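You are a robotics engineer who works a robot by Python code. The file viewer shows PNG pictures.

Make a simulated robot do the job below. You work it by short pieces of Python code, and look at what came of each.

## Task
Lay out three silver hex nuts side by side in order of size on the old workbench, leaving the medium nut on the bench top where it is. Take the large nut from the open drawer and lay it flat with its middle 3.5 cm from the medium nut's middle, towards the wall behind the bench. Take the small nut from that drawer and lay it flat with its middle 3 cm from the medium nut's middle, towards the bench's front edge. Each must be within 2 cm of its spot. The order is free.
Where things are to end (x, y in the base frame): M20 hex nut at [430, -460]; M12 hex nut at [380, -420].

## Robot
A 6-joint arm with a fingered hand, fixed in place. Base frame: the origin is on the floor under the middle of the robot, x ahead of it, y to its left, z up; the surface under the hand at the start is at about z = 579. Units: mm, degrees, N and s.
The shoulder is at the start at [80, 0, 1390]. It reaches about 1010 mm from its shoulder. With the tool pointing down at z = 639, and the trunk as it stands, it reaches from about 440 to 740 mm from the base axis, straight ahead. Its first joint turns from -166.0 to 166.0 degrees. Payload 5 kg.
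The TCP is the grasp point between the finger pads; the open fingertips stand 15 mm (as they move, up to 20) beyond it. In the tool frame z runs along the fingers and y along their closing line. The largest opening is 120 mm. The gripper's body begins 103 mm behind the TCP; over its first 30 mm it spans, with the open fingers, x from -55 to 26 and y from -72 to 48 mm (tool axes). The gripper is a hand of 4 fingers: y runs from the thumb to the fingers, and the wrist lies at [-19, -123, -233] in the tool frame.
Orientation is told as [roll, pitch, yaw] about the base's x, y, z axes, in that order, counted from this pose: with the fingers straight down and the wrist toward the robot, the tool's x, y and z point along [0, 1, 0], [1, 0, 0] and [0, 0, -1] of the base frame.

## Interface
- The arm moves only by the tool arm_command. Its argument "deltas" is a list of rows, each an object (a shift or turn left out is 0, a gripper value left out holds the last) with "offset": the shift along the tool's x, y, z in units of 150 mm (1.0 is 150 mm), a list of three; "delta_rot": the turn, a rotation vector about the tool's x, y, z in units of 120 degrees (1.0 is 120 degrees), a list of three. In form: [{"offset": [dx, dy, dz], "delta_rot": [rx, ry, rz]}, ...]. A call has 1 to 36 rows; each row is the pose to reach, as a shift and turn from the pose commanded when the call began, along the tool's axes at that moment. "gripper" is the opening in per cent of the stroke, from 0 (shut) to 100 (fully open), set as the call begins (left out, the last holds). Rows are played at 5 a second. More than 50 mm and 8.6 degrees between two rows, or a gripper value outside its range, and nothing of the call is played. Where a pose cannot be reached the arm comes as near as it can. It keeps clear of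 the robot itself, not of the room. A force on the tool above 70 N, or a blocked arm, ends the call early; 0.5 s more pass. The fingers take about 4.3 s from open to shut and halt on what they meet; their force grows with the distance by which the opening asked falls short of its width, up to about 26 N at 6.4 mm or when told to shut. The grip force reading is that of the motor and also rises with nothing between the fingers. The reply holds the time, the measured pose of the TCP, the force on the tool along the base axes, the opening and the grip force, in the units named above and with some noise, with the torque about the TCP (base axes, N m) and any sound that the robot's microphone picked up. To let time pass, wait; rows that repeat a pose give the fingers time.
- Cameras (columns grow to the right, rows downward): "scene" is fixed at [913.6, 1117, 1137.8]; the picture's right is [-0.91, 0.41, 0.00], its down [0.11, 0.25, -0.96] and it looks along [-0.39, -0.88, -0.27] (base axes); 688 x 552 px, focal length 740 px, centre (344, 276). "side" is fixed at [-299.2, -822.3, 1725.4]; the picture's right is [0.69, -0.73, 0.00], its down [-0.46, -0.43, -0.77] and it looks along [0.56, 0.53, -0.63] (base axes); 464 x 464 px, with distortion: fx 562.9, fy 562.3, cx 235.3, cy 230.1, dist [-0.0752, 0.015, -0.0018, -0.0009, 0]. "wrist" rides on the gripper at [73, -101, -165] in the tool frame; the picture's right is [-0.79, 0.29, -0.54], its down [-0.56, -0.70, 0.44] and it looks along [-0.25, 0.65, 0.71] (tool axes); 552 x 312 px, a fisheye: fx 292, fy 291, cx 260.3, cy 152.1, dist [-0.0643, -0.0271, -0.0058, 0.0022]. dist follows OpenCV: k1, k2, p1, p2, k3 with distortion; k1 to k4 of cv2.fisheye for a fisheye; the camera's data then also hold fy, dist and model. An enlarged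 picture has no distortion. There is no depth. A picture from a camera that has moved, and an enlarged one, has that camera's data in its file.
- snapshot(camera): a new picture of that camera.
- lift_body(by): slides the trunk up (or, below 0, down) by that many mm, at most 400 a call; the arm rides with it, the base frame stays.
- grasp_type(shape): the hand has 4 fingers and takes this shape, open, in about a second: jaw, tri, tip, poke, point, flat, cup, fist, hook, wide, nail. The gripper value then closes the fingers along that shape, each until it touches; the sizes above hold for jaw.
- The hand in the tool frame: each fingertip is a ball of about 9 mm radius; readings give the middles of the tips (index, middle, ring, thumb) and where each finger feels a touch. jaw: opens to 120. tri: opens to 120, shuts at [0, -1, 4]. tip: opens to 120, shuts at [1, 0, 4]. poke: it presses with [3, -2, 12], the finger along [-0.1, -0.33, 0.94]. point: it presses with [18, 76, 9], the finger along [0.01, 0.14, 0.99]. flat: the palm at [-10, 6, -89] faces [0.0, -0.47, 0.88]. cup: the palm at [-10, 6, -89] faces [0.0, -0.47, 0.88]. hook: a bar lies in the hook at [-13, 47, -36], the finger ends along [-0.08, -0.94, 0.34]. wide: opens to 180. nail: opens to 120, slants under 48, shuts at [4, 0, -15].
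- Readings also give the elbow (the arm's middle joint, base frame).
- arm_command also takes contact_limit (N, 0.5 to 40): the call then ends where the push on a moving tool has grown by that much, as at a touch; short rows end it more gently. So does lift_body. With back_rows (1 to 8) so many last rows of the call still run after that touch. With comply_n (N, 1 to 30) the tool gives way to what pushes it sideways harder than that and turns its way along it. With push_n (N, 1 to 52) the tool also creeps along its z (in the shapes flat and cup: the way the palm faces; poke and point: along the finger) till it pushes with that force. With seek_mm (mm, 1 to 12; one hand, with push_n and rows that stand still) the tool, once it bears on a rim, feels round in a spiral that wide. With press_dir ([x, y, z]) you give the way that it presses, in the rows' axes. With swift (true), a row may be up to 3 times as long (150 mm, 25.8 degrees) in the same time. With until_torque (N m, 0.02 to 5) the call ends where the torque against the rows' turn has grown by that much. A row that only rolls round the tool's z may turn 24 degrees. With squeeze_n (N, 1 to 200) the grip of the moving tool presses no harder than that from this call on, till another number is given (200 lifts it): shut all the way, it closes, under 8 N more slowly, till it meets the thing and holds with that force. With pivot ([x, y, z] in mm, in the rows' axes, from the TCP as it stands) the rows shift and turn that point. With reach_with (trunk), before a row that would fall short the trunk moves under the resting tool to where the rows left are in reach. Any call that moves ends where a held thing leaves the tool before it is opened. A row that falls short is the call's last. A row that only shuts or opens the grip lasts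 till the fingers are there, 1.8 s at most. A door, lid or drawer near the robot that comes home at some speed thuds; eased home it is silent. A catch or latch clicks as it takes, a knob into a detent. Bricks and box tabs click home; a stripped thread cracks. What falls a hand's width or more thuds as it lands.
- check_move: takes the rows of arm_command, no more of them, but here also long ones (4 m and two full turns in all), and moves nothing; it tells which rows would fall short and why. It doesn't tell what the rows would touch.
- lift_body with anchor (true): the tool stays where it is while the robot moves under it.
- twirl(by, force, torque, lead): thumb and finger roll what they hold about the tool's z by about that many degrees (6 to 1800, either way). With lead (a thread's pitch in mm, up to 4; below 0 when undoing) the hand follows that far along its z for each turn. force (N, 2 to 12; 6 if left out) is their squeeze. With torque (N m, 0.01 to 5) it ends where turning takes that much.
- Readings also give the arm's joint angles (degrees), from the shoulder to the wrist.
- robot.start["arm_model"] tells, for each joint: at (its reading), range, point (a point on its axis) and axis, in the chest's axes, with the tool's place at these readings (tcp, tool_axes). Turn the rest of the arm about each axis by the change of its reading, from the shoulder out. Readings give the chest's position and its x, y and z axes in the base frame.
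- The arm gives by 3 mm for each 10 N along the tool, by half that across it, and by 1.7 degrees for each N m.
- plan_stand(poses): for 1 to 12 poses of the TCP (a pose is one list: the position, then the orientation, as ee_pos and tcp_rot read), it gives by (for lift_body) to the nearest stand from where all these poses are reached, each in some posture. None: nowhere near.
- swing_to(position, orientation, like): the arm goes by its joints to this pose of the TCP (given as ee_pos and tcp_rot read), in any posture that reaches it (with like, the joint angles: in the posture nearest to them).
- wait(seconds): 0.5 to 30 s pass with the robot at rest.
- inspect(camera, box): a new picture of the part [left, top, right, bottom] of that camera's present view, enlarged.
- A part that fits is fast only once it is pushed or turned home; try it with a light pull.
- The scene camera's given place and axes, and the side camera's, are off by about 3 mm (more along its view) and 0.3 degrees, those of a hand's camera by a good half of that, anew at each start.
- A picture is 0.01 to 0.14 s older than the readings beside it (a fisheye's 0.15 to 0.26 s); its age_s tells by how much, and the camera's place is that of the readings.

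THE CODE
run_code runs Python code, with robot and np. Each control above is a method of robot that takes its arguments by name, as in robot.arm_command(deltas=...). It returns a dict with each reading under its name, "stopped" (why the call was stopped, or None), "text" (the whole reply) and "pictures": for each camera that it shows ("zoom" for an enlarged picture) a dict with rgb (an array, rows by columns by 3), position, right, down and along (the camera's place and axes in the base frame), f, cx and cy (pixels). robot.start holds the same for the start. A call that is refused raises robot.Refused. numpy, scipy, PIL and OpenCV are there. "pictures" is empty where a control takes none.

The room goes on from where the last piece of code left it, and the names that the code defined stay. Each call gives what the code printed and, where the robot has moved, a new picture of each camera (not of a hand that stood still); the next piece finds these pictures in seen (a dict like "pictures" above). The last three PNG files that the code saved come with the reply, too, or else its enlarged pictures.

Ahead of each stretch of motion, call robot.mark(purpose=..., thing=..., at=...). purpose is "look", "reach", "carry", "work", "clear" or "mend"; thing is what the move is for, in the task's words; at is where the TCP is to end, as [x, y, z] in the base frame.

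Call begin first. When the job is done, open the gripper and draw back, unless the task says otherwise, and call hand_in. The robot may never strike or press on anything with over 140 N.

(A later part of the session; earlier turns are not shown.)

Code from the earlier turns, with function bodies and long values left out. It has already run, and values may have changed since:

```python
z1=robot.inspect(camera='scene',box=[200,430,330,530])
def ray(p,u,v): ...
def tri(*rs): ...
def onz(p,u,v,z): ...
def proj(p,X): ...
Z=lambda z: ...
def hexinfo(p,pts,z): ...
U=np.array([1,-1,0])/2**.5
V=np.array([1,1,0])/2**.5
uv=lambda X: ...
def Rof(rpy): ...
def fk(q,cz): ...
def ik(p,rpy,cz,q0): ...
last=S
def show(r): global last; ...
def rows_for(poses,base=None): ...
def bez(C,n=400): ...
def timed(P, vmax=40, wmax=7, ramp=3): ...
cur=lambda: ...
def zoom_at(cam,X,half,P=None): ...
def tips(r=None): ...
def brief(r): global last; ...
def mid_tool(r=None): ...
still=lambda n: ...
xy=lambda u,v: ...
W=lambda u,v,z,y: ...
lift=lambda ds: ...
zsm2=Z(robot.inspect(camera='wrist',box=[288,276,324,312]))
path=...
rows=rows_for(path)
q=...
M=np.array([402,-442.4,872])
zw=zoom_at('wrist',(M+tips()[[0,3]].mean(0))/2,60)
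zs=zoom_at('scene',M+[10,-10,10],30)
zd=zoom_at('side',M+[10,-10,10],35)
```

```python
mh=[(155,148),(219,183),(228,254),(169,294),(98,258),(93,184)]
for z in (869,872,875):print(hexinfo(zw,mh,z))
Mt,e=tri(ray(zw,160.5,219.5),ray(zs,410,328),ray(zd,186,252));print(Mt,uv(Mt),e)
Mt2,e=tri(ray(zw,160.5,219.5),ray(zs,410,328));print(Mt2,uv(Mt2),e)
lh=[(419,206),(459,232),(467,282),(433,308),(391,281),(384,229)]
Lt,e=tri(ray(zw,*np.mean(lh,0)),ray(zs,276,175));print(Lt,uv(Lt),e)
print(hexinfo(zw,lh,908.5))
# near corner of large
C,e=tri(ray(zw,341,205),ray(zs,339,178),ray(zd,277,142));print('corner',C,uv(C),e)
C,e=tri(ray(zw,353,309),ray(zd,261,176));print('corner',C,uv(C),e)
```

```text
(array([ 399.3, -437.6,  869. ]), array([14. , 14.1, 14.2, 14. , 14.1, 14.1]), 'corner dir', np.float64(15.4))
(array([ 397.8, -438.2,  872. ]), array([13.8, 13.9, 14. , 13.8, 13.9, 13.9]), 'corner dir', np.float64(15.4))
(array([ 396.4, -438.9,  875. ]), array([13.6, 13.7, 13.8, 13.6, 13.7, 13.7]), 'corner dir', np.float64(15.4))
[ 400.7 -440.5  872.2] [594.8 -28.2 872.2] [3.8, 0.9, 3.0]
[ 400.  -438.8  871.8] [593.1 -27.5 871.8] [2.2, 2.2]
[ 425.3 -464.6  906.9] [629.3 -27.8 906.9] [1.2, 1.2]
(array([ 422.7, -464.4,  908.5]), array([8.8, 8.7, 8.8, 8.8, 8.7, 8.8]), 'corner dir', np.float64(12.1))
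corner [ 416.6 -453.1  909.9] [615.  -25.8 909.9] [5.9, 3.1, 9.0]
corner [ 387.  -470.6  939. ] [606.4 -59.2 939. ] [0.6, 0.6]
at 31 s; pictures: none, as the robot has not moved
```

```python
c=cur();sh=-0.8*U+0.5*V
ds=[4,9,14,19,23,26,28,29.5,31,32.5,34,35.5,37]
poses=[(c[:3]+sh*min(1,d/14)-[0,0,d],None) for d in ds]
brief(robot.arm_command(deltas=rows_for(poses),contact_limit=3))
zw=zoom_at('wrist',M+[10,-10,0],60)
zs=zoom_at('scene',M+[10,-10,10],30)
```

```text
t: 33.4
ee_pos: [426.1, -467.0, 874.9]
tcp_rot: [-0.1, -0.1, 41.9]
wrist_force: [0.3, -0.2, 0.9]
wrist_torque: [0.0, 0.02, 0.0]
opening: 25.5
grasp_force: 13.6
fingertips: [[0.7, 19.9, 3.6], [-11.4, -3.5, -69.4], [-33.5, -4.0, -78.5], [1.0, -24.4, 2.3]]
touch: [[1.4, 14.2, 5.5], -, -, [0.4, -16.7, 4.1]]
joint angles: [64.7, 40.9, 0.0, 38.8, 35.3, -91.5, -109.5]
stopped in row 12: the force on the tool changed by as much as was asked; the commanded pose now lies on the row's line, as far along as the tool got 
stopped: stopped in row 12: the force on the tool changed by as much as was asked; the commanded pose now lies on the row's line, as far along as the tool got
at 33 s; pictures: scene, wrist, side, 080_zoom.png, 082_zoom.png
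```

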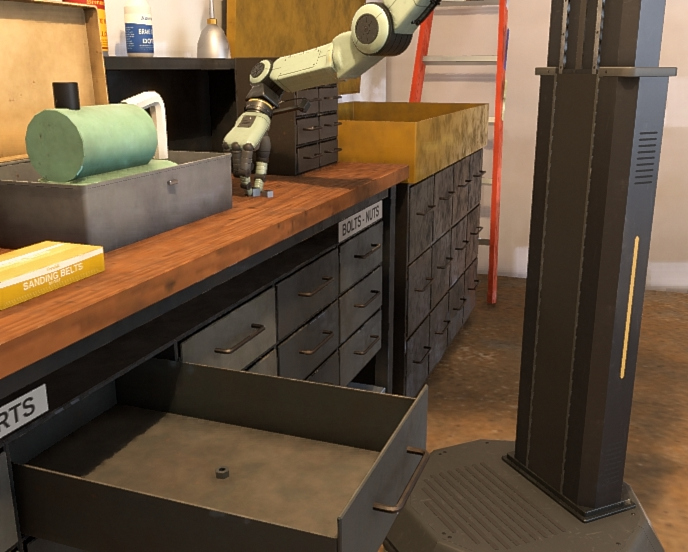

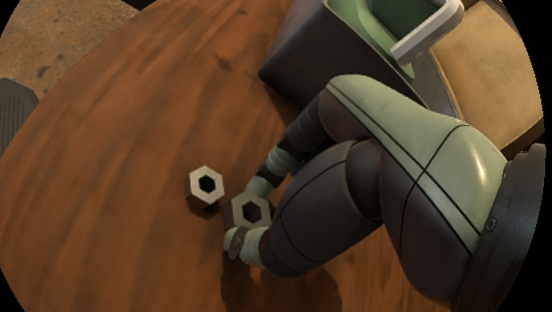

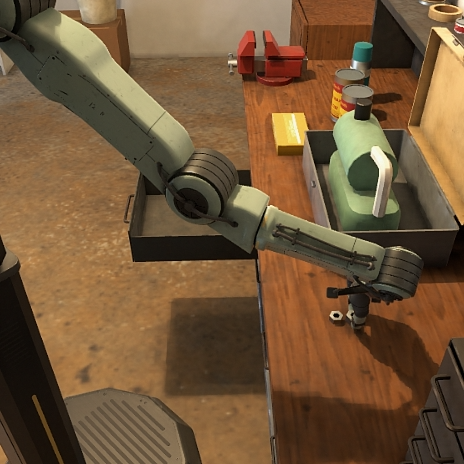

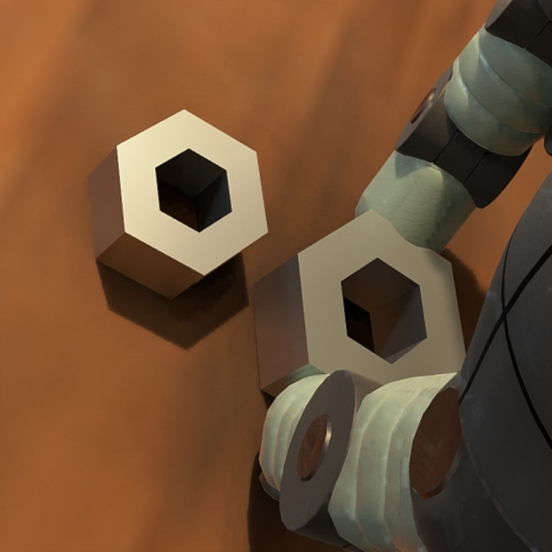

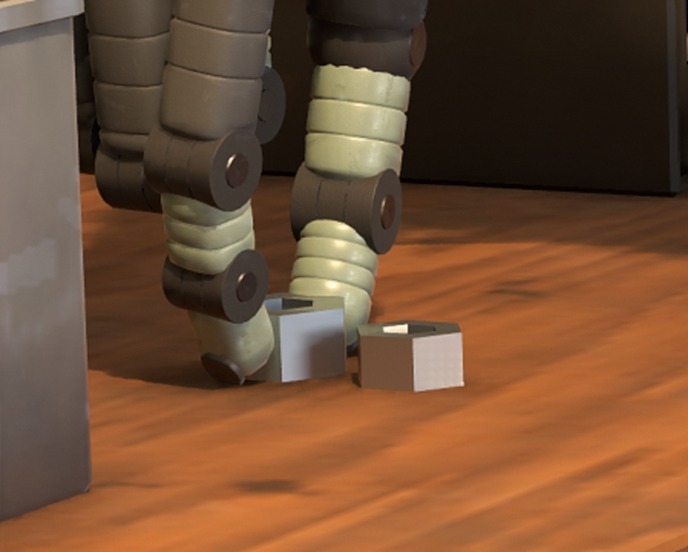

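```python
print(hexinfo(zw,[(184,109),(257,152),(268,232),(204,276),(126,232),(118,146)],872))
print(hexinfo(zw,[(378,258),(419,285),(427,336),(391,364),(348,336),(341,282)],875))
print('small scene',hexinfo(Z(z1),[(116,201),(149,207),(154,226),(121,239),(84,234),(81,214)],589))
Sm=np.array([686.5,194,579.])
c=cur()
up=[(c[:3]+[0,0,d],[0,0,42]) for d in (5,16,34)]
c2=c+[0,0,34,0]
P=bez([c2,c2+[0,0,80,0],W(440,-50,990,20),W(450,380,990,0),W(325,600,980,-8),W(325,618,900,-8)])
P=np.vstack([np.linspace(c,c2,30)[:-1],P])
path=timed(P,vmax=40)
rows=rows_for(path);ck=robot.check_move(deltas=rows);print(len(rows),ck['text'])
if 'every row is in reach' in ck['text']:
    robot.mark(purpose='clear',thing='large nut (M20 hex nut)',at=[float(c[0]),float(c[1]),float(c[2])])
    brief(robot.arm_command(deltas=still(1),gripper=36))
    robot.mark(purpose='reach',thing='small nut (M12 hex nut)',at=[686,190,574])
    brief(robot.arm_command(deltas=rows))
    zs=zoom_at('scene',M+[10,-10,0],30)
    zd=zoom_at('side',M+[10,-10,0],35)
    zw=zoom_at('wrist',Sm+[0,0,8],25)
```

```text
(array([ 399.7, -437.7,  872. ]), array([14.2, 14.2, 14. , 14.2, 14. , 14. ]), 'corner dir', np.float64(15.0))
(array([ 423.1, -466.2,  875. ]), array([8.9, 8.9, 8.9, 9. , 8.8, 8.9]), 'corner dir', np.float64(11.8))
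small scene (array([688.8, 195. , 589. ]), array([10. , 10. , 10.6,  9.9, 10.5, 10.7]), 'corner dir', np.float64(18.6))
24 every row is in reach
fingertips at the last pose, as now bent (base frame): [[685.0, 207.0, 895.0], [660.0, 198.0, 968.0], [655.0, 176.0, 977.0], [641.0, 213.0, 896.0]]
t: 35.1
ee_pos: [425.2, -466.7, 875.8]
tcp_rot: [-0.2, -0.1, 41.9]
wrist_force: [0.0, 0.2, 1.3]
mean force: [0.31, -0.05, 0.47]
wrist_torque: [-0.01, 0.02, 0.01]
opening: 43.5
grasp_force: 0.1
fingertips: [[0.8, 31.0, 4.7], [-11.3, -4.1, -56.7], [-33.1, -8.0, -65.2], [0.4, -32.4, 3.7]]
joint angles: [64.6, 40.7, 0.0, 39.1, 35.3, -91.6, -109.3] 
stopped: None 

t: 40.5
ee_pos: [665.1, 209.4, 899.2]
tcp_rot: [0.0, 0.0, -7.8]
wrist_force: [-0.1, -1.0, -0.5]
wrist_torque: [0.02, 0.0, 0.01]
opening: 43.2
grasp_force: 0.0
fingertips: [[0.8, 31.0, 4.7], [-10.6, -4.7, -55.0], [-33.3, -8.4, -64.6], [0.4, -32.4, 3.7]]
joint angles: [-24.1, 18.1, 0.0, 81.3, -20.0, -68.1, 34.3] 
stopped: None
at 40 s; pictures: scene, wrist, side, 088_zoom.png, 090_zoom.png, 092_zoom.png
```

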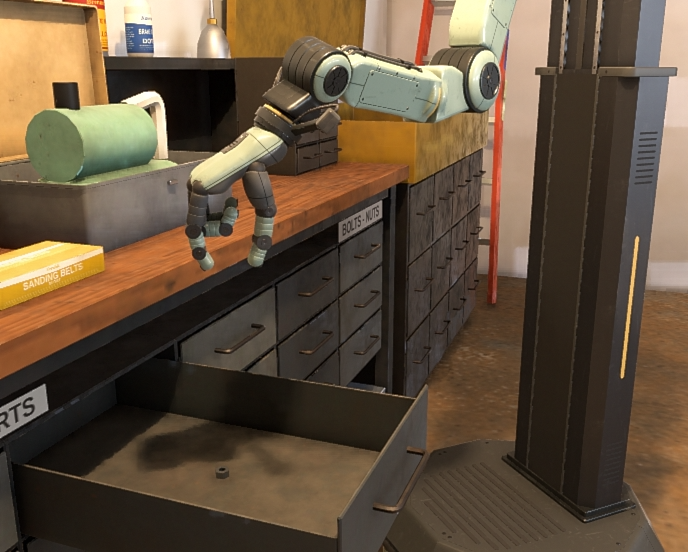

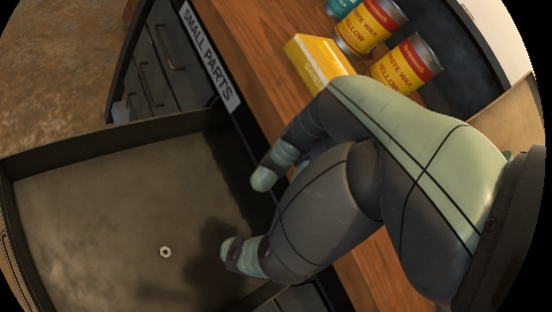

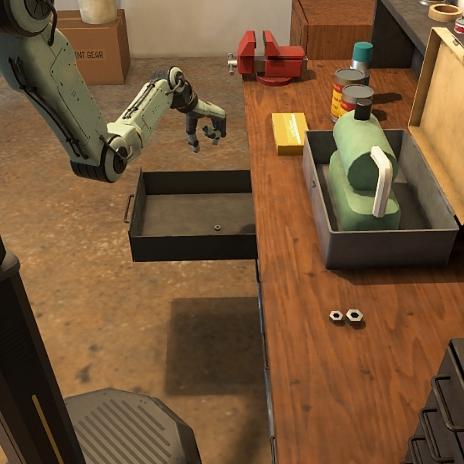

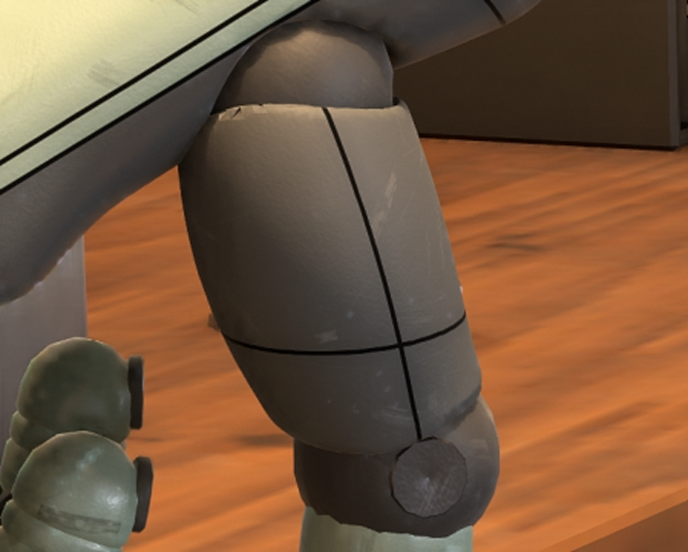

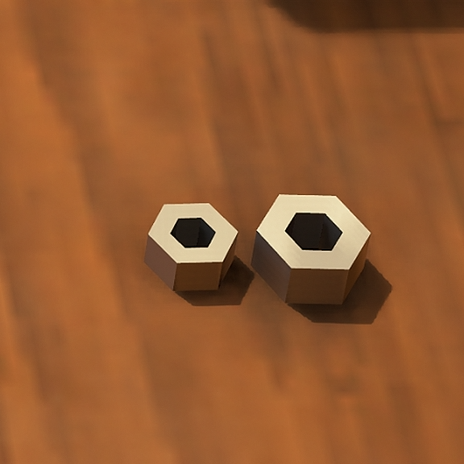

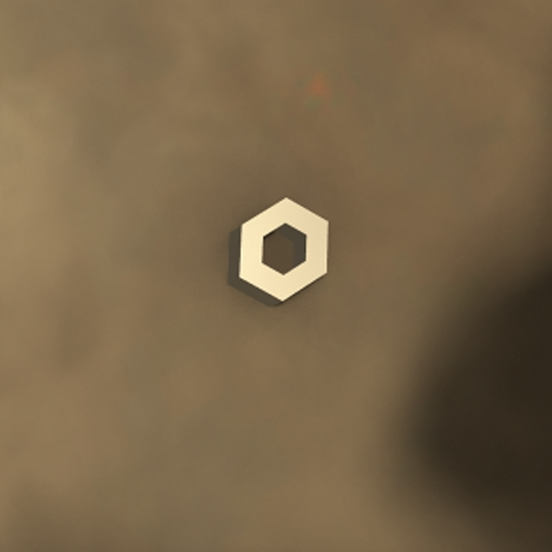

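```python
print(hexinfo(zw,[(286,197),(328,221),(327,273),(282,301),(240,277),(242,225)],589))
a=onz(zd,192,233,872);b=onz(zd,314,231,875);print(a,b,uv(b-a))
robot.mark(purpose='reach',thing='small nut (M12 hex nut)',at=[686,191,574])
brief(robot.grasp_type(shape='nail'))
brief(robot.lift_body(by=-170))
ys=-9.
g=Sm-Rof([0,0,ys])@np.array([3.5,-0.5,0])
c=cur()
rows=rows_for(timed(bez([c,[g[0],g[1],670,ys],[g[0],g[1],602,ys]]),vmax=9,ramp=2))
ck=robot.check_move(deltas=rows);print(len(rows),ck['text'])
if 'every row is in reach' in ck['text']:
    brief(robot.arm_command(deltas=rows,gripper=25))
    print(tips())
    zw=zoom_at('wrist',Sm+[0,0,18],50)
    zs=zoom_at('scene',Sm+[0,0,20],40)
    zd=zoom_at('side',Sm+[0,0,20],35)
```

```text
(array([687.6, 198.1, 589. ]), array([10.6, 10.5, 10.6, 10.5, 10.4, 10.4]), 'corner dir', np.float64(20.8))
[ 403.  -442.4  872. ] [ 427.  -470.8  875. ] [37.1 -3.   3. ]
t: 41.4
ee_pos: [664.9, 209.0, 899.3]
tcp_rot: [0.0, -0.1, -7.8]
wrist_force: [0.2, -0.5, 0.8]
wrist_torque: [-0.02, 0.03, 0.0]
opening: 109.6
grasp_force: 0.1
fingertips: [[-0.1, 68.9, 3.0], [-10.6, -4.7, -55.0], [-33.3, -8.4, -64.6], [-0.4, -68.8, 3.4]]
joint angles: [-24.1, 18.1, 0.0, 81.4, -19.9, -68.1, 34.2] 
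stopped: None 

t: 44.1
ee_pos: [665.3, 208.4, 729.3]
tcp_rot: [0.0, -0.1, -7.8]
wrist_force: [0.0, -0.4, 0.2]
wrist_torque: [0.02, 0.01, -0.01]
opening: 113.3
grasp_force: 0.0
fingertips: [[-0.1, 68.9, 3.0], [-10.6, -4.7, -55.0], [-33.3, -8.4, -64.6], [-0.1, -70.2, 1.9]]
joint angles: [-24.1, 18.1, 0.0, 81.3, -20.0, -68.0, 34.3] 
stopped: None 

17 every row is in reach
fingertips at the last pose, as now bent (base frame): [[753.0, 180.0, 599.0], [679.0, 181.0, 657.0], [673.0, 160.0, 667.0], [617.0, 202.0, 600.0]]
t: 48.2
ee_pos: [686.8, 190.4, 600.6]
tcp_rot: [0.0, -0.2, -9.3]
wrist_force: [0.7, -0.4, 0.3]
wrist_torque: [-0.06, 0.03, -0.01]
opening: 30.8
grasp_force: 0.0
fingertips: [[4.1, 23.7, -14.7], [-11.7, -4.2, -56.2], [-33.3, -8.4, -64.6], [2.5, -25.1, -17.1]]
joint angles: [-21.7, 24.1, 0.0, 50.1, -26.5, -44.3, 45.2] 
stopped: None 

[[710.8 190.6 615.4]
 [680.6 179.6 656.8]
 [672.9 158.9 665.2]
 [662.4 196.9 617.6]]
at 48 s; pictures: scene, wrist, side, 099_zoom.png, 101_zoom.png, 103_zoom.png
```

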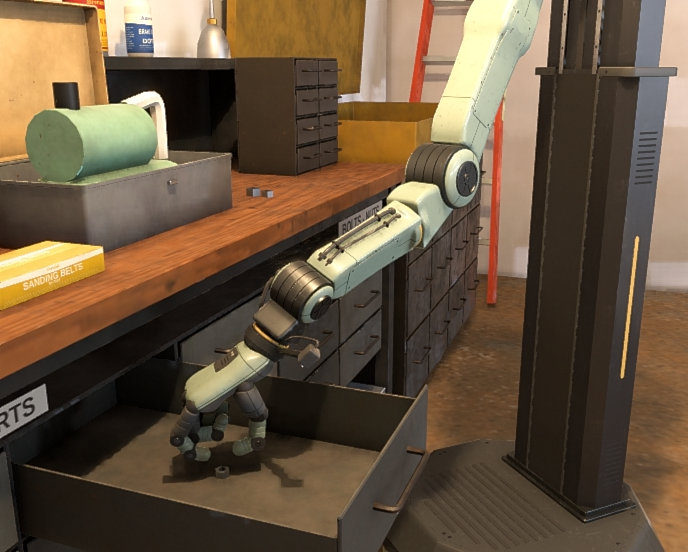

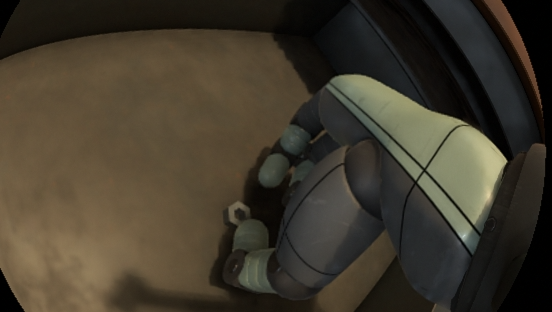

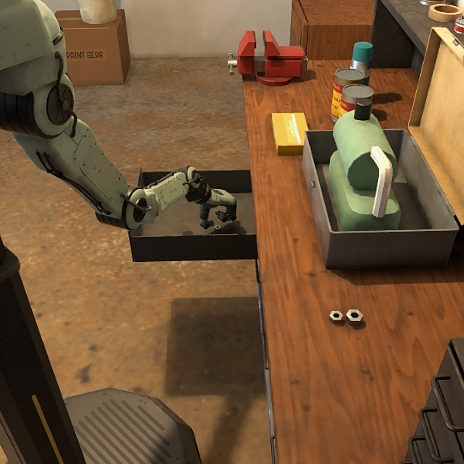

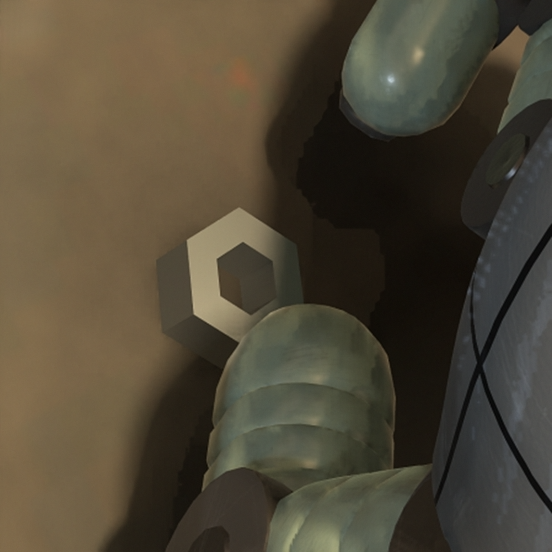

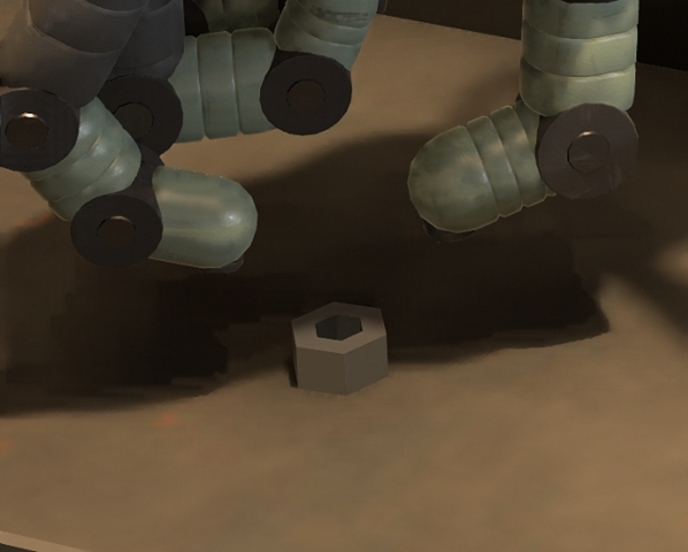

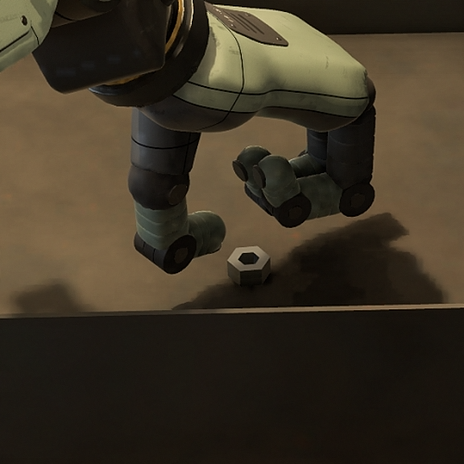

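```python
hole=[(243,242),(272,260),(276,296),(251,315),(221,297),(217,260)]
print(hexinfo(zw,hole,589))
print(hexinfo(zs,[(333,302),(379,308),(386,334),(343,354),(296,347),(292,321)],589))
print(tri(ray(zw,*np.mean(hole,0)),ray(zs,338.5,327)))
T=tips()[[0,3]];print(T.mean(0))
print('wrist',proj(zw,T),'scene',proj(zs,T),'side',proj(zd,T))
m=T.mean(0);m[2]=589
print('mid at nut top: wrist',proj(zw,m),'scene',proj(zs,m),'side',proj(zd,m))
```

```text
(array([685.5, 195.6, 589. ]), array([5.3, 5.3, 5.1, 5.3, 5.3, 5.2]), 'corner dir', np.float64(21.2))
(array([688.9, 195. , 589. ]), array([10.4, 10.5, 10.5, 10.6, 10.6, 10.2]), 'corner dir', np.float64(21.4))
(array([687.5, 193.9, 587.3]), [1.3, 1.3])
[686.6 193.8 616.5]
wrist [[405.1  73.1]
 [318.4 382.5]] scene [[221.1 224. ]
 [460.8 179.7]] side [[273.7 189.2]
 [193.5 225.2]]
mid at nut top: wrist [[259.5 275.7]] scene [[347.7 321.9]] side [[235.2 251.5]]
at 48 s; pictures: none, as the robot has not moved
```

```python
c=cur();sh=np.array([0.4,1.1,0])
ds=[3,9,16,21,24]
brief(robot.arm_command(deltas=rows_for([(c[:3]+sh*min(1,d/9)-[0,0,d],None) for d in ds])))
brief(robot.arm_command(deltas=still(4),push_n=3))
brief(robot.arm_command(deltas=still(1),gripper=0,squeeze_n=5,push_n=3))
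print(tips())
w0=Z(robot.inspect(camera='wrist',box=[215,160,305,250]))
zs=zoom_at('scene',Sm+[0,0,10],40)
```

```text
t: 49.5
ee_pos: [687.2, 193.1, 578.5]
tcp_rot: [-0.1, -0.2, -9.3]
wrist_force: [-0.1, 0.0, 1.3]
wrist_torque: [0.01, 0.02, 0.01]
opening: 30.8
grasp_force: 0.1
fingertips: [[4.1, 23.7, -14.7], [-11.7, -4.2, -56.2], [-33.3, -8.4, -64.6], [2.5, -25.1, -17.1]]
joint angles: [-21.9, 27.0, 0.0, 40.9, -30.0, -38.8, 49.9] 
stopped: None 

t: 50.6
ee_pos: [686.4, 191.6, 572.3]
tcp_rot: [-0.1, -0.2, -9.3]
wrist_force: [0.4, -0.7, 0.1]
mean force: [0.03, 0.06, 0.08]
wrist_torque: [0.02, 0.0, -0.03]
opening: 30.8
grasp_force: 0.0
fingertips: [[4.1, 23.7, -14.7], [-11.7, -4.2, -56.2], [-33.3, -8.4, -64.6], [2.5, -25.1, -17.1]]
touch: [[7.9, 19.7, -6.2], -, -, -]
joint angles: [-21.8, 27.4, 0.0, 39.1, -30.8, -37.6, 50.9] 
stopped: None 

t: 52.5
ee_pos: [686.2, 191.7, 571.8]
tcp_rot: [-0.1, -0.2, -9.3]
wrist_force: [-0.4, 0.2, 3.1]
wrist_torque: [-0.01, -0.01, -0.01]
opening: 14.1
grasp_force: 5.1
fingertips: [[4.7, 13.9, -15.2], [-11.8, -4.2, -64.0], [-33.2, -8.4, -73.2], [2.8, -20.1, -16.8]]
touch: [[5.0, 8.2, -12.4], -, -, [3.1, -10.8, -16.2]]
joint angles: [-21.8, 27.5, 0.0, 38.9, -30.9, -37.5, 51.0] 
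stopped: None 

[[700.6 194.1 587. ]
 [679.9 180.9 635.8]
 [672.3 160.5 645. ]
 [666.8 197.7 588.5]]
at 53 s; pictures: scene, wrist, side, 108_zoom.png, 110_zoom.png
```

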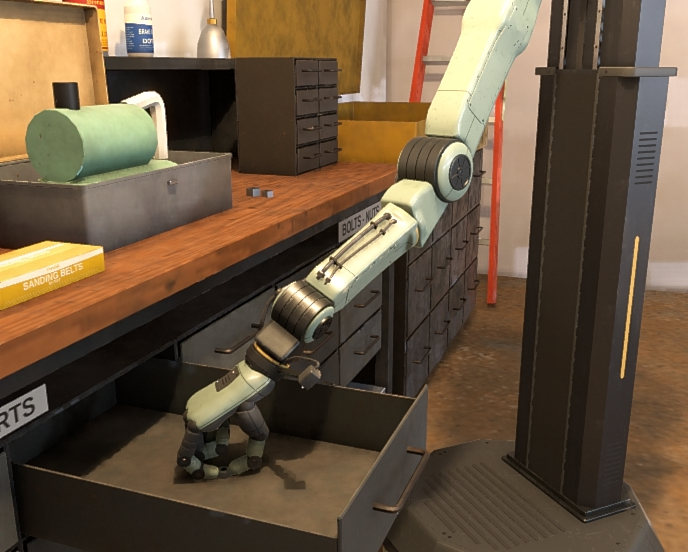

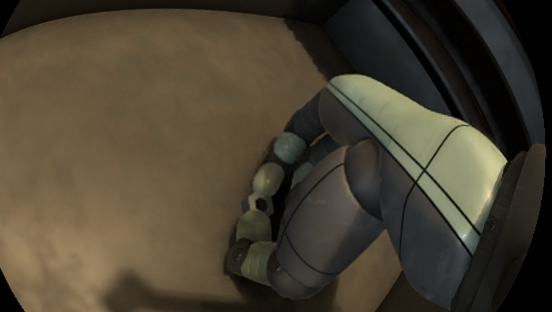

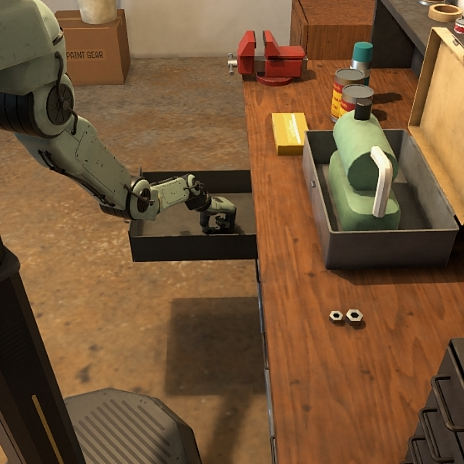

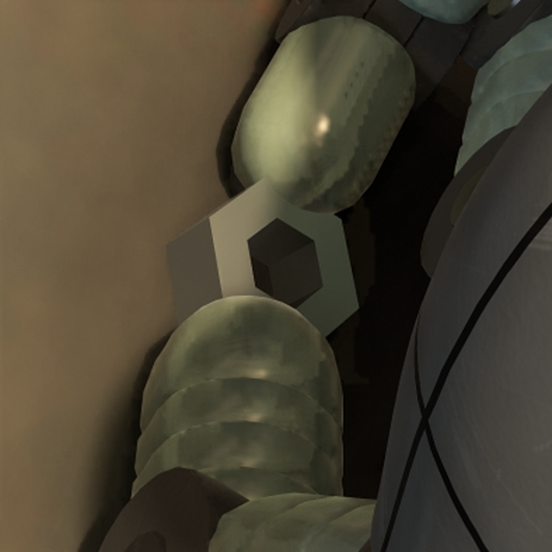

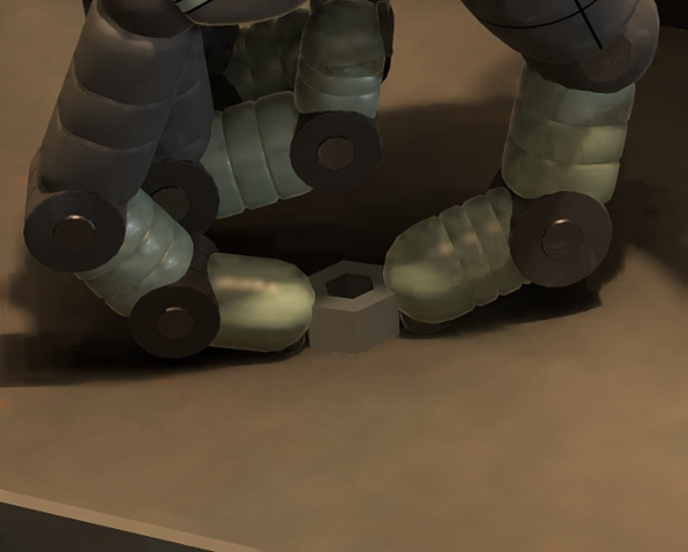

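```python
grip_z2=last['ee_pos'][2]
robot.mark(purpose='carry',thing='small nut (M12 hex nut)',at=[383,-421,853])
brief(robot.arm_command(deltas=lift([3,9,17,25,33,41,49,55,58])))
w1=Z(robot.inspect(camera='wrist',box=[215,160,305,250]))
zs=zoom_at('scene',tips()[[0,3]].mean(0),40)
```

```text
t: 54.8
ee_pos: [685.8, 191.9, 630.5]
tcp_rot: [-0.1, -0.2, -9.3]
wrist_force: [-0.3, 0.1, 0.1]
wrist_torque: [-0.03, 0.01, 0.01]
opening: 14.0
grasp_force: 5.0
fingertips: [[5.4, 15.0, -15.5], [-11.4, -2.7, -67.1], [-33.0, -7.0, -76.8], [2.8, -20.1, -16.8]]
touch: [[3.8, 8.4, -14.0], -, -, [2.6, -10.8, -14.7]]
joint angles: [-21.8, 22.2, 0.0, 58.3, -24.1, -50.0, 41.7] 
stopped: None
at 55 s; pictures: scene, wrist, side, 113_zoom.png, 115_zoom.png
```

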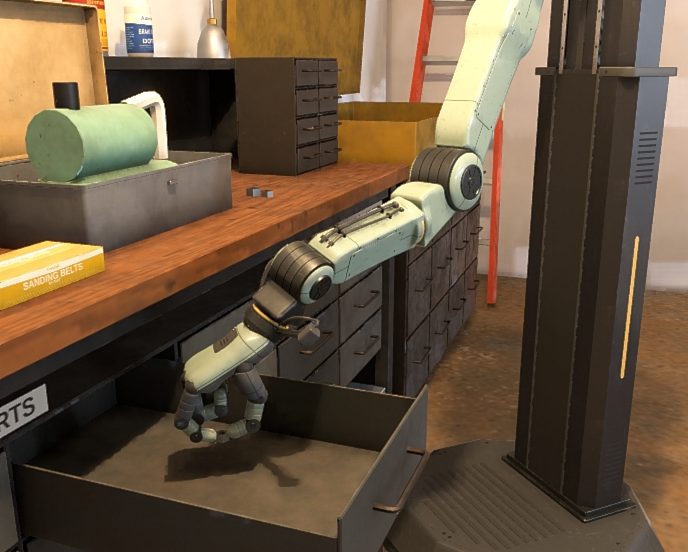

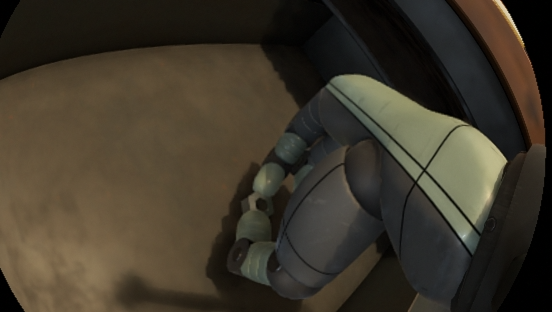

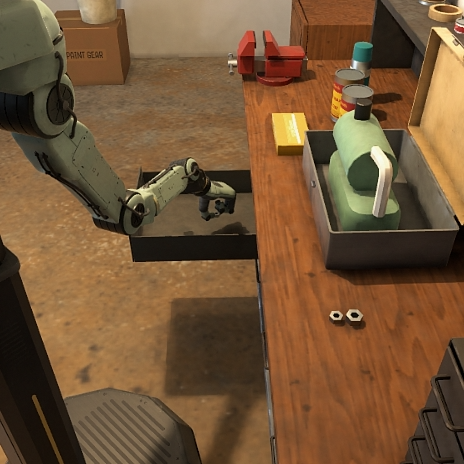

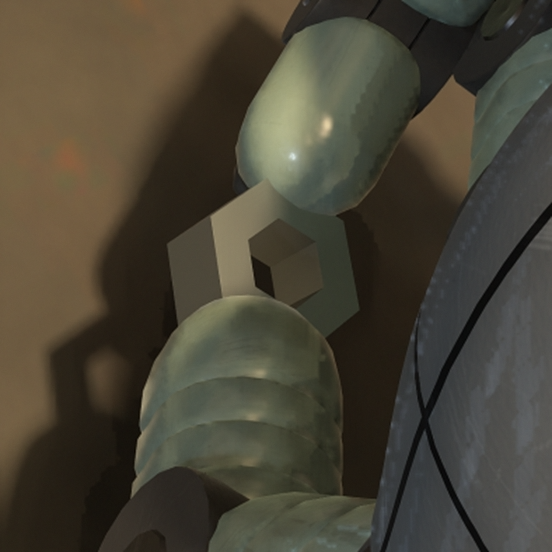

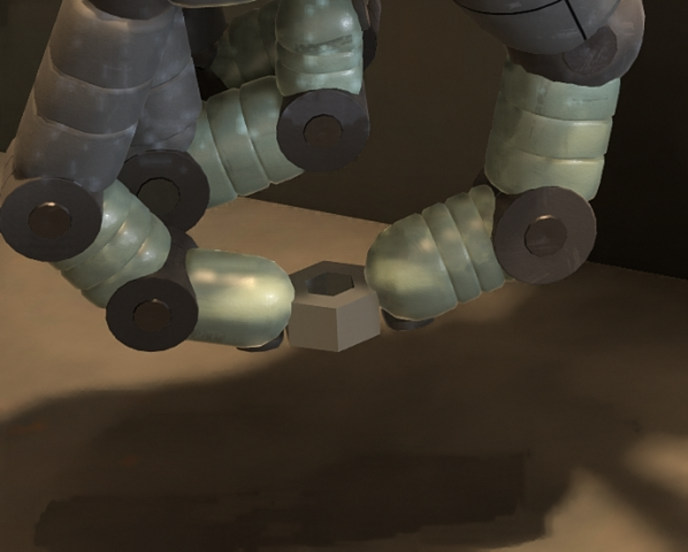

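```python
brief(robot.lift_body(by=170))
w2=Z(robot.inspect(camera='wrist',box=[215,160,305,250]))
yp=42.
Mc=np.array([400.7,-440.0,872])
tgt=Mc-30*U
gp=tgt-Rof([0,0,yp])@np.array([3.3,-1.2,0]);print(tgt,gp,uv(gp))
gu,gv,_=uv(gp)
path=timed(bez([cur(),W(340,620,960,-5),W(400,600,970,5),W(560,380,950,25),W(470,120,950,32),W(490,-30,950,38),W(gu,gv,940,yp),W(gu,gv,885,yp)]),vmax=30,ramp=4)
rows=rows_for(path);print(len(rows),robot.check_move(deltas=rows)['text'])
q=np.array(last['joint angles'])
for p,r in path[::2]:
    q,e=ik(p,r,last['chest position'][2],q);print(uv(p),round(r[2]),q,round(e,1))
```

```text
t: 57.4
ee_pos: [687.3, 192.1, 798.8]
tcp_rot: [-0.1, -0.1, -9.3]
wrist_force: [-0.1, 0.5, 0.0]
wrist_torque: [-0.02, 0.01, 0.01]
opening: 13.6
grasp_force: 5.1
fingertips: [[5.4, 15.0, -15.5], [-11.4, -2.7, -67.1], [-33.0, -7.0, -76.8], [2.8, -20.1, -16.8]]
touch: [[4.5, 8.3, -13.4], -, -, [3.5, -11.3, -15.1]]
joint angles: [-21.8, 22.2, 0.0, 58.1, -24.1, -49.9, 41.8] 
stopped: None 

[ 379.5 -418.8  872. ] [ 382.6 -420.4  872. ] [567.8 -26.8 872. ]
32 every row is in reach
fingertips at the last pose, as now bent (base frame): [[391.0, -408.0, 902.0], [389.0, -433.0, 954.0], [401.0, -451.0, 963.0], [367.0, -433.0, 904.0]]
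[349.9 621.8 802.5] -9 [-21.8  22.4   0.   58.3 -23.7 -50.3  41.3] 0.0
[349.4 620.8 831.8] -8 [-21.6  20.8  -0.   65.7 -21.3 -55.3  37.1] 0.0
[358.  611.1 884.8] -5 [-19.5  18.9   0.   77.6 -16.2 -63.   27.5] 0.0
[383.7 577.3 923.6] 1 [-13.7  16.4   0.   87.8  -8.4 -68.2  13.7] 0.0
[411.  528.5 940.7] 6 [ -6.2  13.4   0.   94.9  -0.1 -71.4   0.1] 0.0
[433.7 474.9 948. ] 11 [  1.7  10.8  -0.   99.9   7.8 -74.4 -12.3] 0.0
[451.9 419.3 951.2] 15 [  9.9   8.6   0.  103.2  15.2 -78.  -23.8] 0.0
[466.5 362.5 952.3] 19 [ 18.4   7.1   0.  105.3  21.7 -82.2 -34.7] 0.0
[478.1 305.  952.1] 23 [ 27.    6.5   0.  106.1  27.4 -87.  -44.9] 0.0
[487.6 247.1 951.2] 26 [ 35.6   6.7   0.  105.7  32.  -92.3 -54.5] 0.0
[495.7 189.1 949.6] 29 [ 43.8   7.9  -0.  103.9  35.5 -97.6 -63.6] 0.0
[503.6 131.  947.3] 32 [  51.5   10.2    0.   100.5   37.8 -102.7  -72.4] 0.0
[513.   73.2 943.6] 35 [  58.3   13.6    0.    95.3   38.9 -107.   -81.1] 0.0
[528.2  17.2 936.2] 38 [  64.    18.5    0.    86.9   38.6 -109.5  -90.2] 0.0
[556.3 -22.9 914.7] 41 [  66.7   25.2    0.    72.9   36.8 -107.2  -99.6] 0.0
[567.7 -26.8 888.7] 42 [  66.6   27.5    0.    64.7   35.8 -102.9 -103.7] 0.0
at 57 s; pictures: scene, wrist, side, 118_zoom.png
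```

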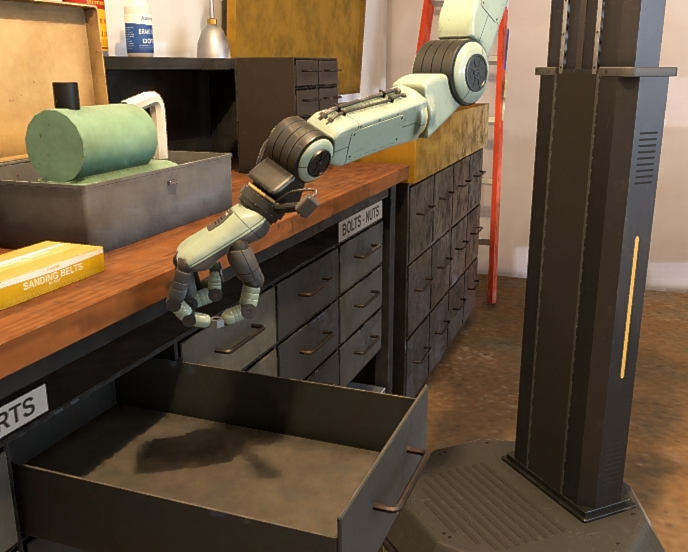

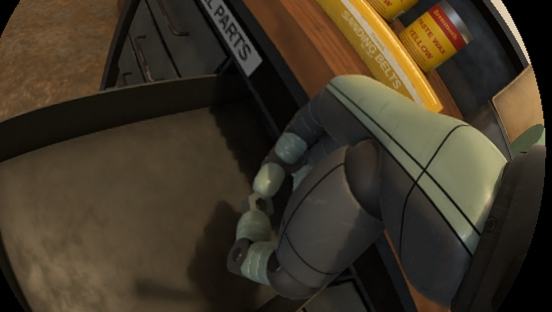

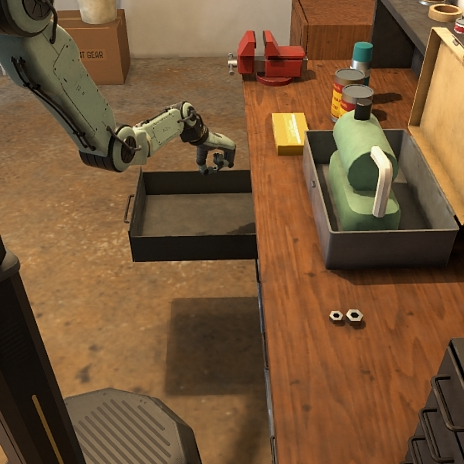

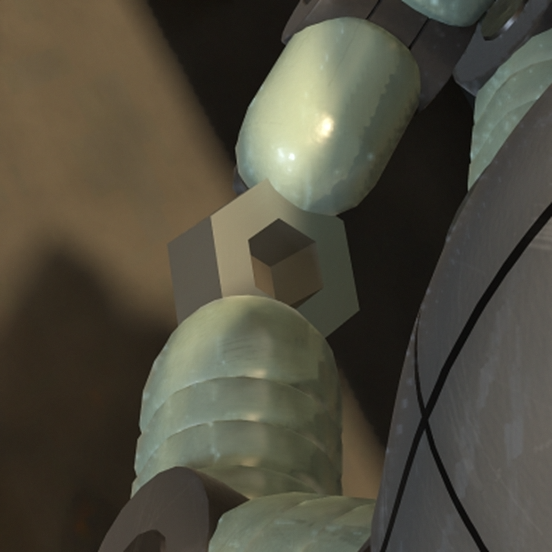

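```python
brief(robot.arm_command(deltas=rows))
print(tips())
zw=Z(robot.inspect(camera='wrist',box=[205,160,315,270]))
zs=zoom_at('scene',M+[-10,10,15],30)
zd=zoom_at('side',M+[-10,10,10],35)
```

```text
t: 64.1
ee_pos: [383.6, -423.1, 886.4]
tcp_rot: [0.0, 0.1, 41.9]
wrist_force: [-0.2, -0.1, -0.4]
wrist_torque: [-0.02, 0.01, -0.02]
opening: 13.8
grasp_force: 5.1
fingertips: [[5.4, 15.0, -15.5], [-11.4, -2.7, -67.1], [-33.3, -6.0, -76.1], [1.4, -18.2, -16.8]]
touch: [[3.4, 8.2, -14.4], -, -, [2.1, -9.5, -15.8]]
joint angles: [66.5, 27.9, 0.0, 63.8, 35.6, -102.4, -104.0] 
stopped: None 

[[ 391.2 -409.   901.9]
 [ 389.3 -433.3  953.5]
 [ 401.5 -451.8  962.5]
 [ 369.1 -434.2  903.2]]
at 64 s; pictures: scene, wrist, side, 122_zoom.png, 124_zoom.png, 126_zoom.png
```

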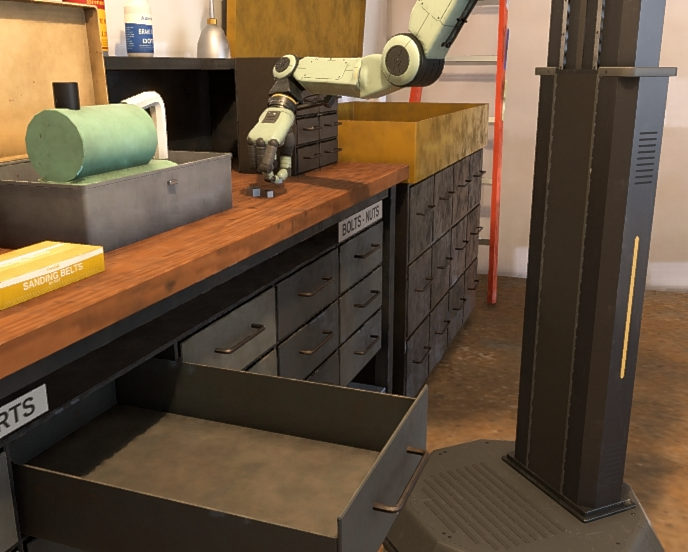

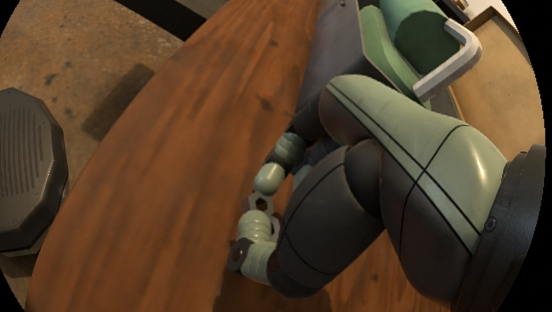

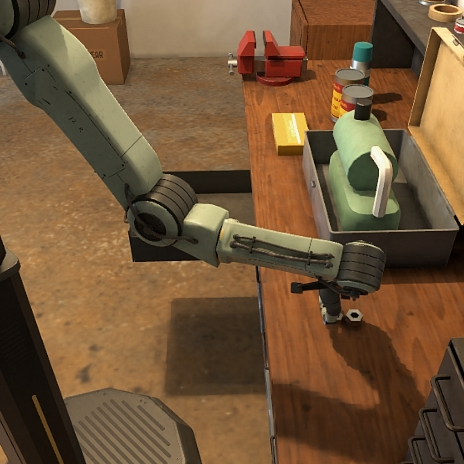

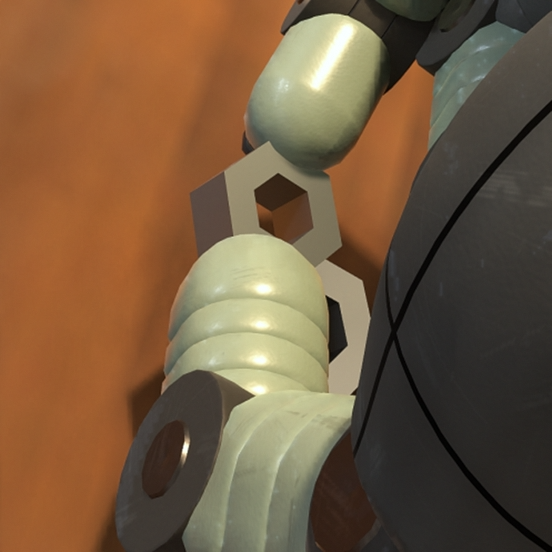

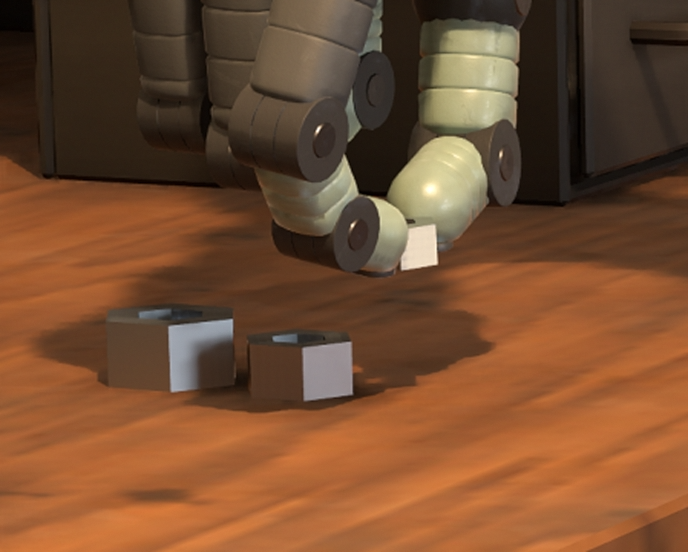

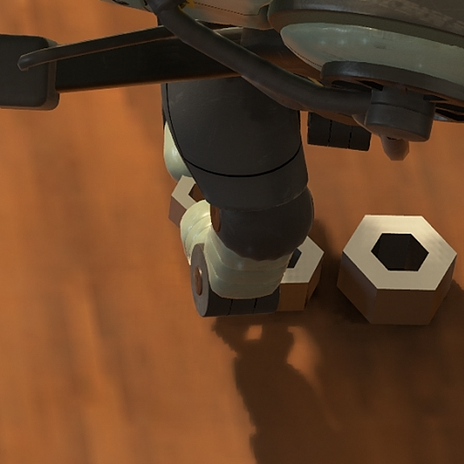

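```python
zt=last['ee_pos'][2]+16.5
sm=onz(zw,283.5,209,zt)
mcorner=onz(zw,362,281,872);mc2=onz(zw,326,260,872)
print('small',uv(sm),'med corners',uv(mcorner),uv(mc2),'centre',uv((mcorner+mc2)/2-12*V))
def onv(p,u,v,vv):
    o,d=ray(p,u,v);return o+d*(vv-o@V)/(d@V)
print('scene -U corners',uv(onv(zs,436,224,-28)),uv(onv(zs,351,341,-28)),uv(onv(zs,232,319,-30)))
print('scene bottoms',uv(onv(zs,438,264,-28)),uv(onv(zs,353,395,-28)))
print('side',uv(onz(zd,171,195,zt)),uv(onz(zd,323,253,872)))
```

```text
small [563.9 -31.  902.9] med corners [597.  -15.9 872. ] [589.2 -15.9 872. ] centre [593.1 -27.9 872. ]
scene -U corners [558.6 -28.  901.6] [581.9 -28.  872.2] [614.8 -30.  875.4]
scene bottoms [558.4 -28.  892.1] [581.8 -28.  859.1]
side [561.1 -31.1 902.9] [611.8 -28.1 872. ]
at 64 s; pictures: none, as the robot has not moved
```

```python
c=cur();sh=-2.0*U+2.5*V
ds=[4,9,14,19,23,26.5,29,30.5,31.7,32.9,34.1,35.3,36.5,37.7]
poses=[(c[:3]+sh*min(1,d/14)-[0,0,d],None) for d in ds]
brief(robot.arm_command(deltas=rows_for(poses),contact_limit=2.5))
zw=Z(robot.inspect(camera='wrist',box=[205,160,315,270]))
zs=zoom_at('scene',M+[-10,10,15],30)
zd=zoom_at('side',M+[-10,10,10],35)
```

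```text
t: 67.1
ee_pos: [383.5, -419.5, 855.2]
tcp_rot: [0.0, 0.1, 41.9]
wrist_force: [-0.2, -0.7, 2.0]
wrist_torque: [-0.02, -0.01, 0.05]
opening: 13.8
grasp_force: 5.3
fingertips: [[5.4, 15.0, -15.5], [-11.4, -2.7, -67.1], [-33.3, -6.0, -76.1], [1.4, -18.2, -16.8]]
touch: [[5.3, 8.2, -11.7], -, -, [1.9, -9.7, -15.9]]
joint angles: [66.3, 28.1, 0.0, 58.0, 35.1, -97.7, -107.1]
stopped in row 13: the force on the tool changed by as much as was asked; the commanded pose now lies on the row's line, as far along as the tool got 
stopped: stopped in row 13: the force on the tool changed by as much as was asked; the commanded pose now lies on the row's line, as far along as the tool got
at 67 s; pictures: scene, wrist, side, 129_zoom.png, 131_zoom.png, 133_zoom.png
```

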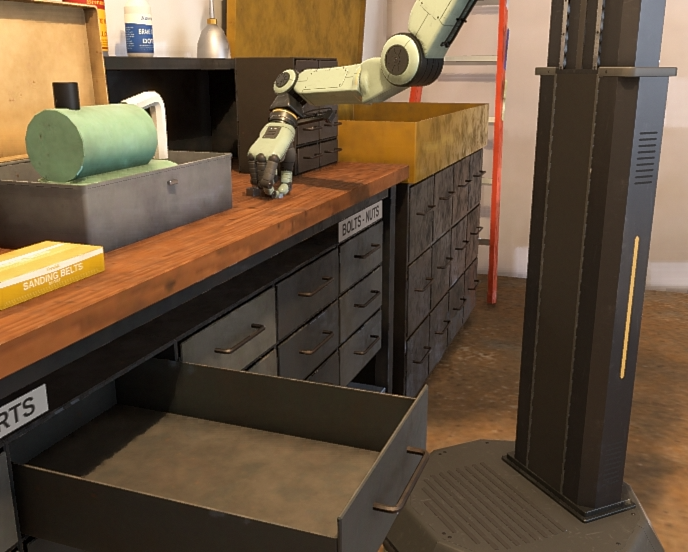

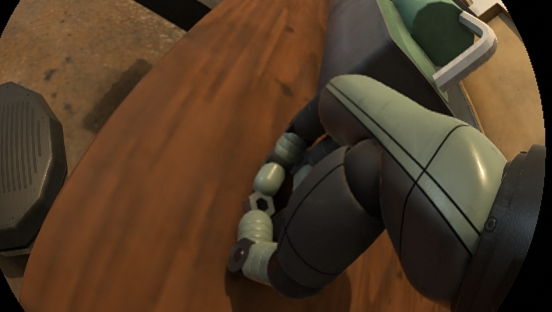

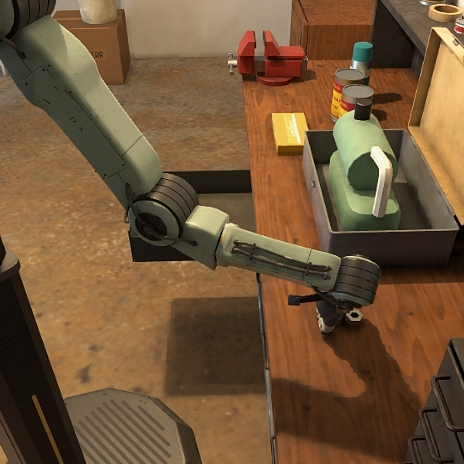

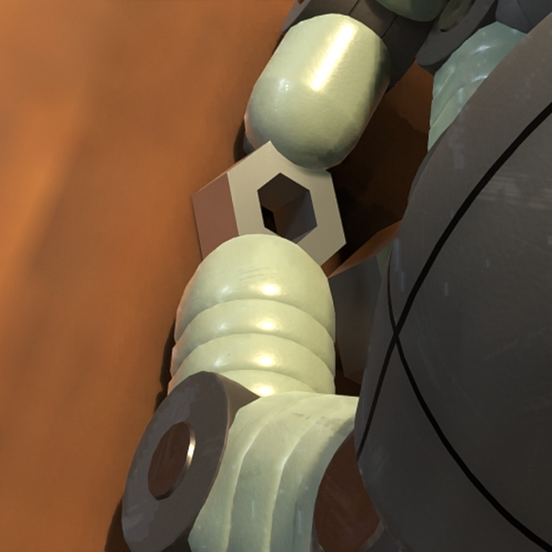

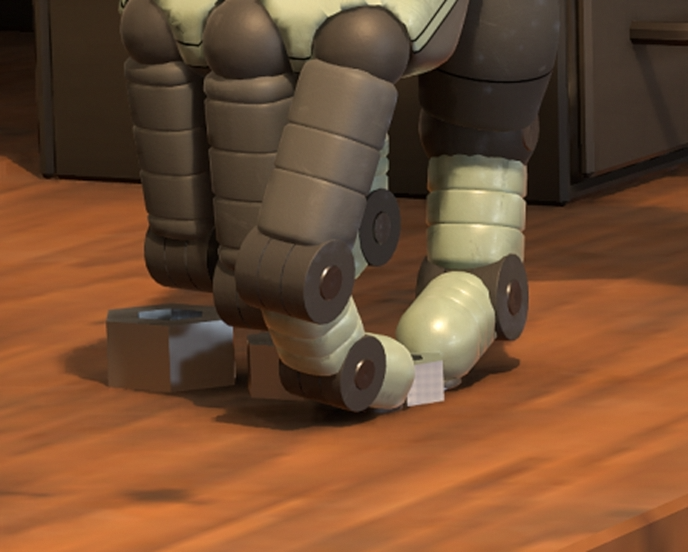

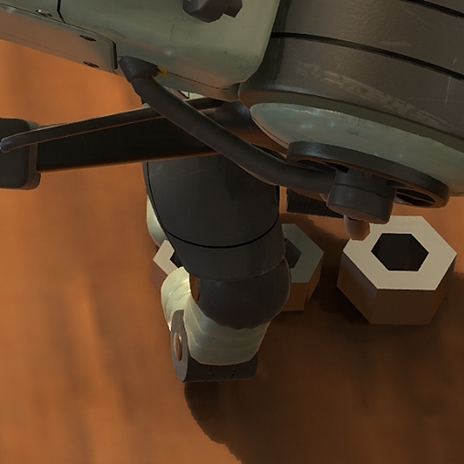

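```python
c=cur();c2=c+[0,0,34,0];end=W(480,0,1000,15)
P=np.vstack([np.linspace(c,c2,30)[:-1],bez([c2,c2+[0,0,70,0],end])])
rows=rows_for(timed(P,vmax=32));ck=robot.check_move(deltas=rows);print(len(rows),ck['text'])
if 'every row is in reach' in ck['text']:
    robot.mark(purpose='clear',thing='small nut (M12 hex nut)',at=[float(x) for x in end[:3]])
    brief(robot.arm_command(deltas=still(1),gripper=27))
    brief(robot.arm_command(deltas=rows,gripper=65))
    zw=zoom_at('wrist',M,45)
    zs=zoom_at('scene',M,30)
    zd=zoom_at('side',M,35)
```

```text
10 every row is in reach
fingertips at the last pose, as now bent (base frame): [[352.0, -331.0, 1014.0], [339.0, -352.0, 1066.0], [342.0, -373.0, 1075.0], [321.0, -342.0, 1016.0]]
t: 68.8
ee_pos: [384.2, -418.5, 853.8]
tcp_rot: [0.0, 0.1, 41.9]
wrist_force: [0.1, 0.5, 2.1]
mean force: [-0.21, -0.26, 1.04]
wrist_torque: [0.06, -0.05, 0.01]
opening: 38.0
grasp_force: 0.0
fingertips: [[2.8, 29.2, -15.0], [-12.9, -4.1, -55.3], [-33.4, -7.3, -65.5], [3.4, -26.5, -15.9]]
touch: [[6.9, 25.5, -5.3], -, -, -]
joint angles: [66.4, 28.3, 0.0, 57.8, 35.1, -97.8, -107.2] 
stopped: None 

t: 71.2
ee_pos: [339.4, -339.1, 999.2]
tcp_rot: [-0.2, 0.1, 15.2]
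wrist_force: [0.9, 0.2, 0.5]
wrist_torque: [0.01, -0.02, 0.0]
opening: 78.1
grasp_force: 0.0
fingertips: [[-0.1, 48.2, 4.9], [-12.9, -4.1, -55.3], [-33.4, -7.3, -65.5], [-0.5, -49.4, 3.9]]
joint angles: [69.4, 9.1, 0.0, 111.2, 39.7, -110.7, -67.0] 
stopped: None
at 71 s; pictures: scene, wrist, side, 139_zoom.png, 141_zoom.png, 143_zoom.png
```

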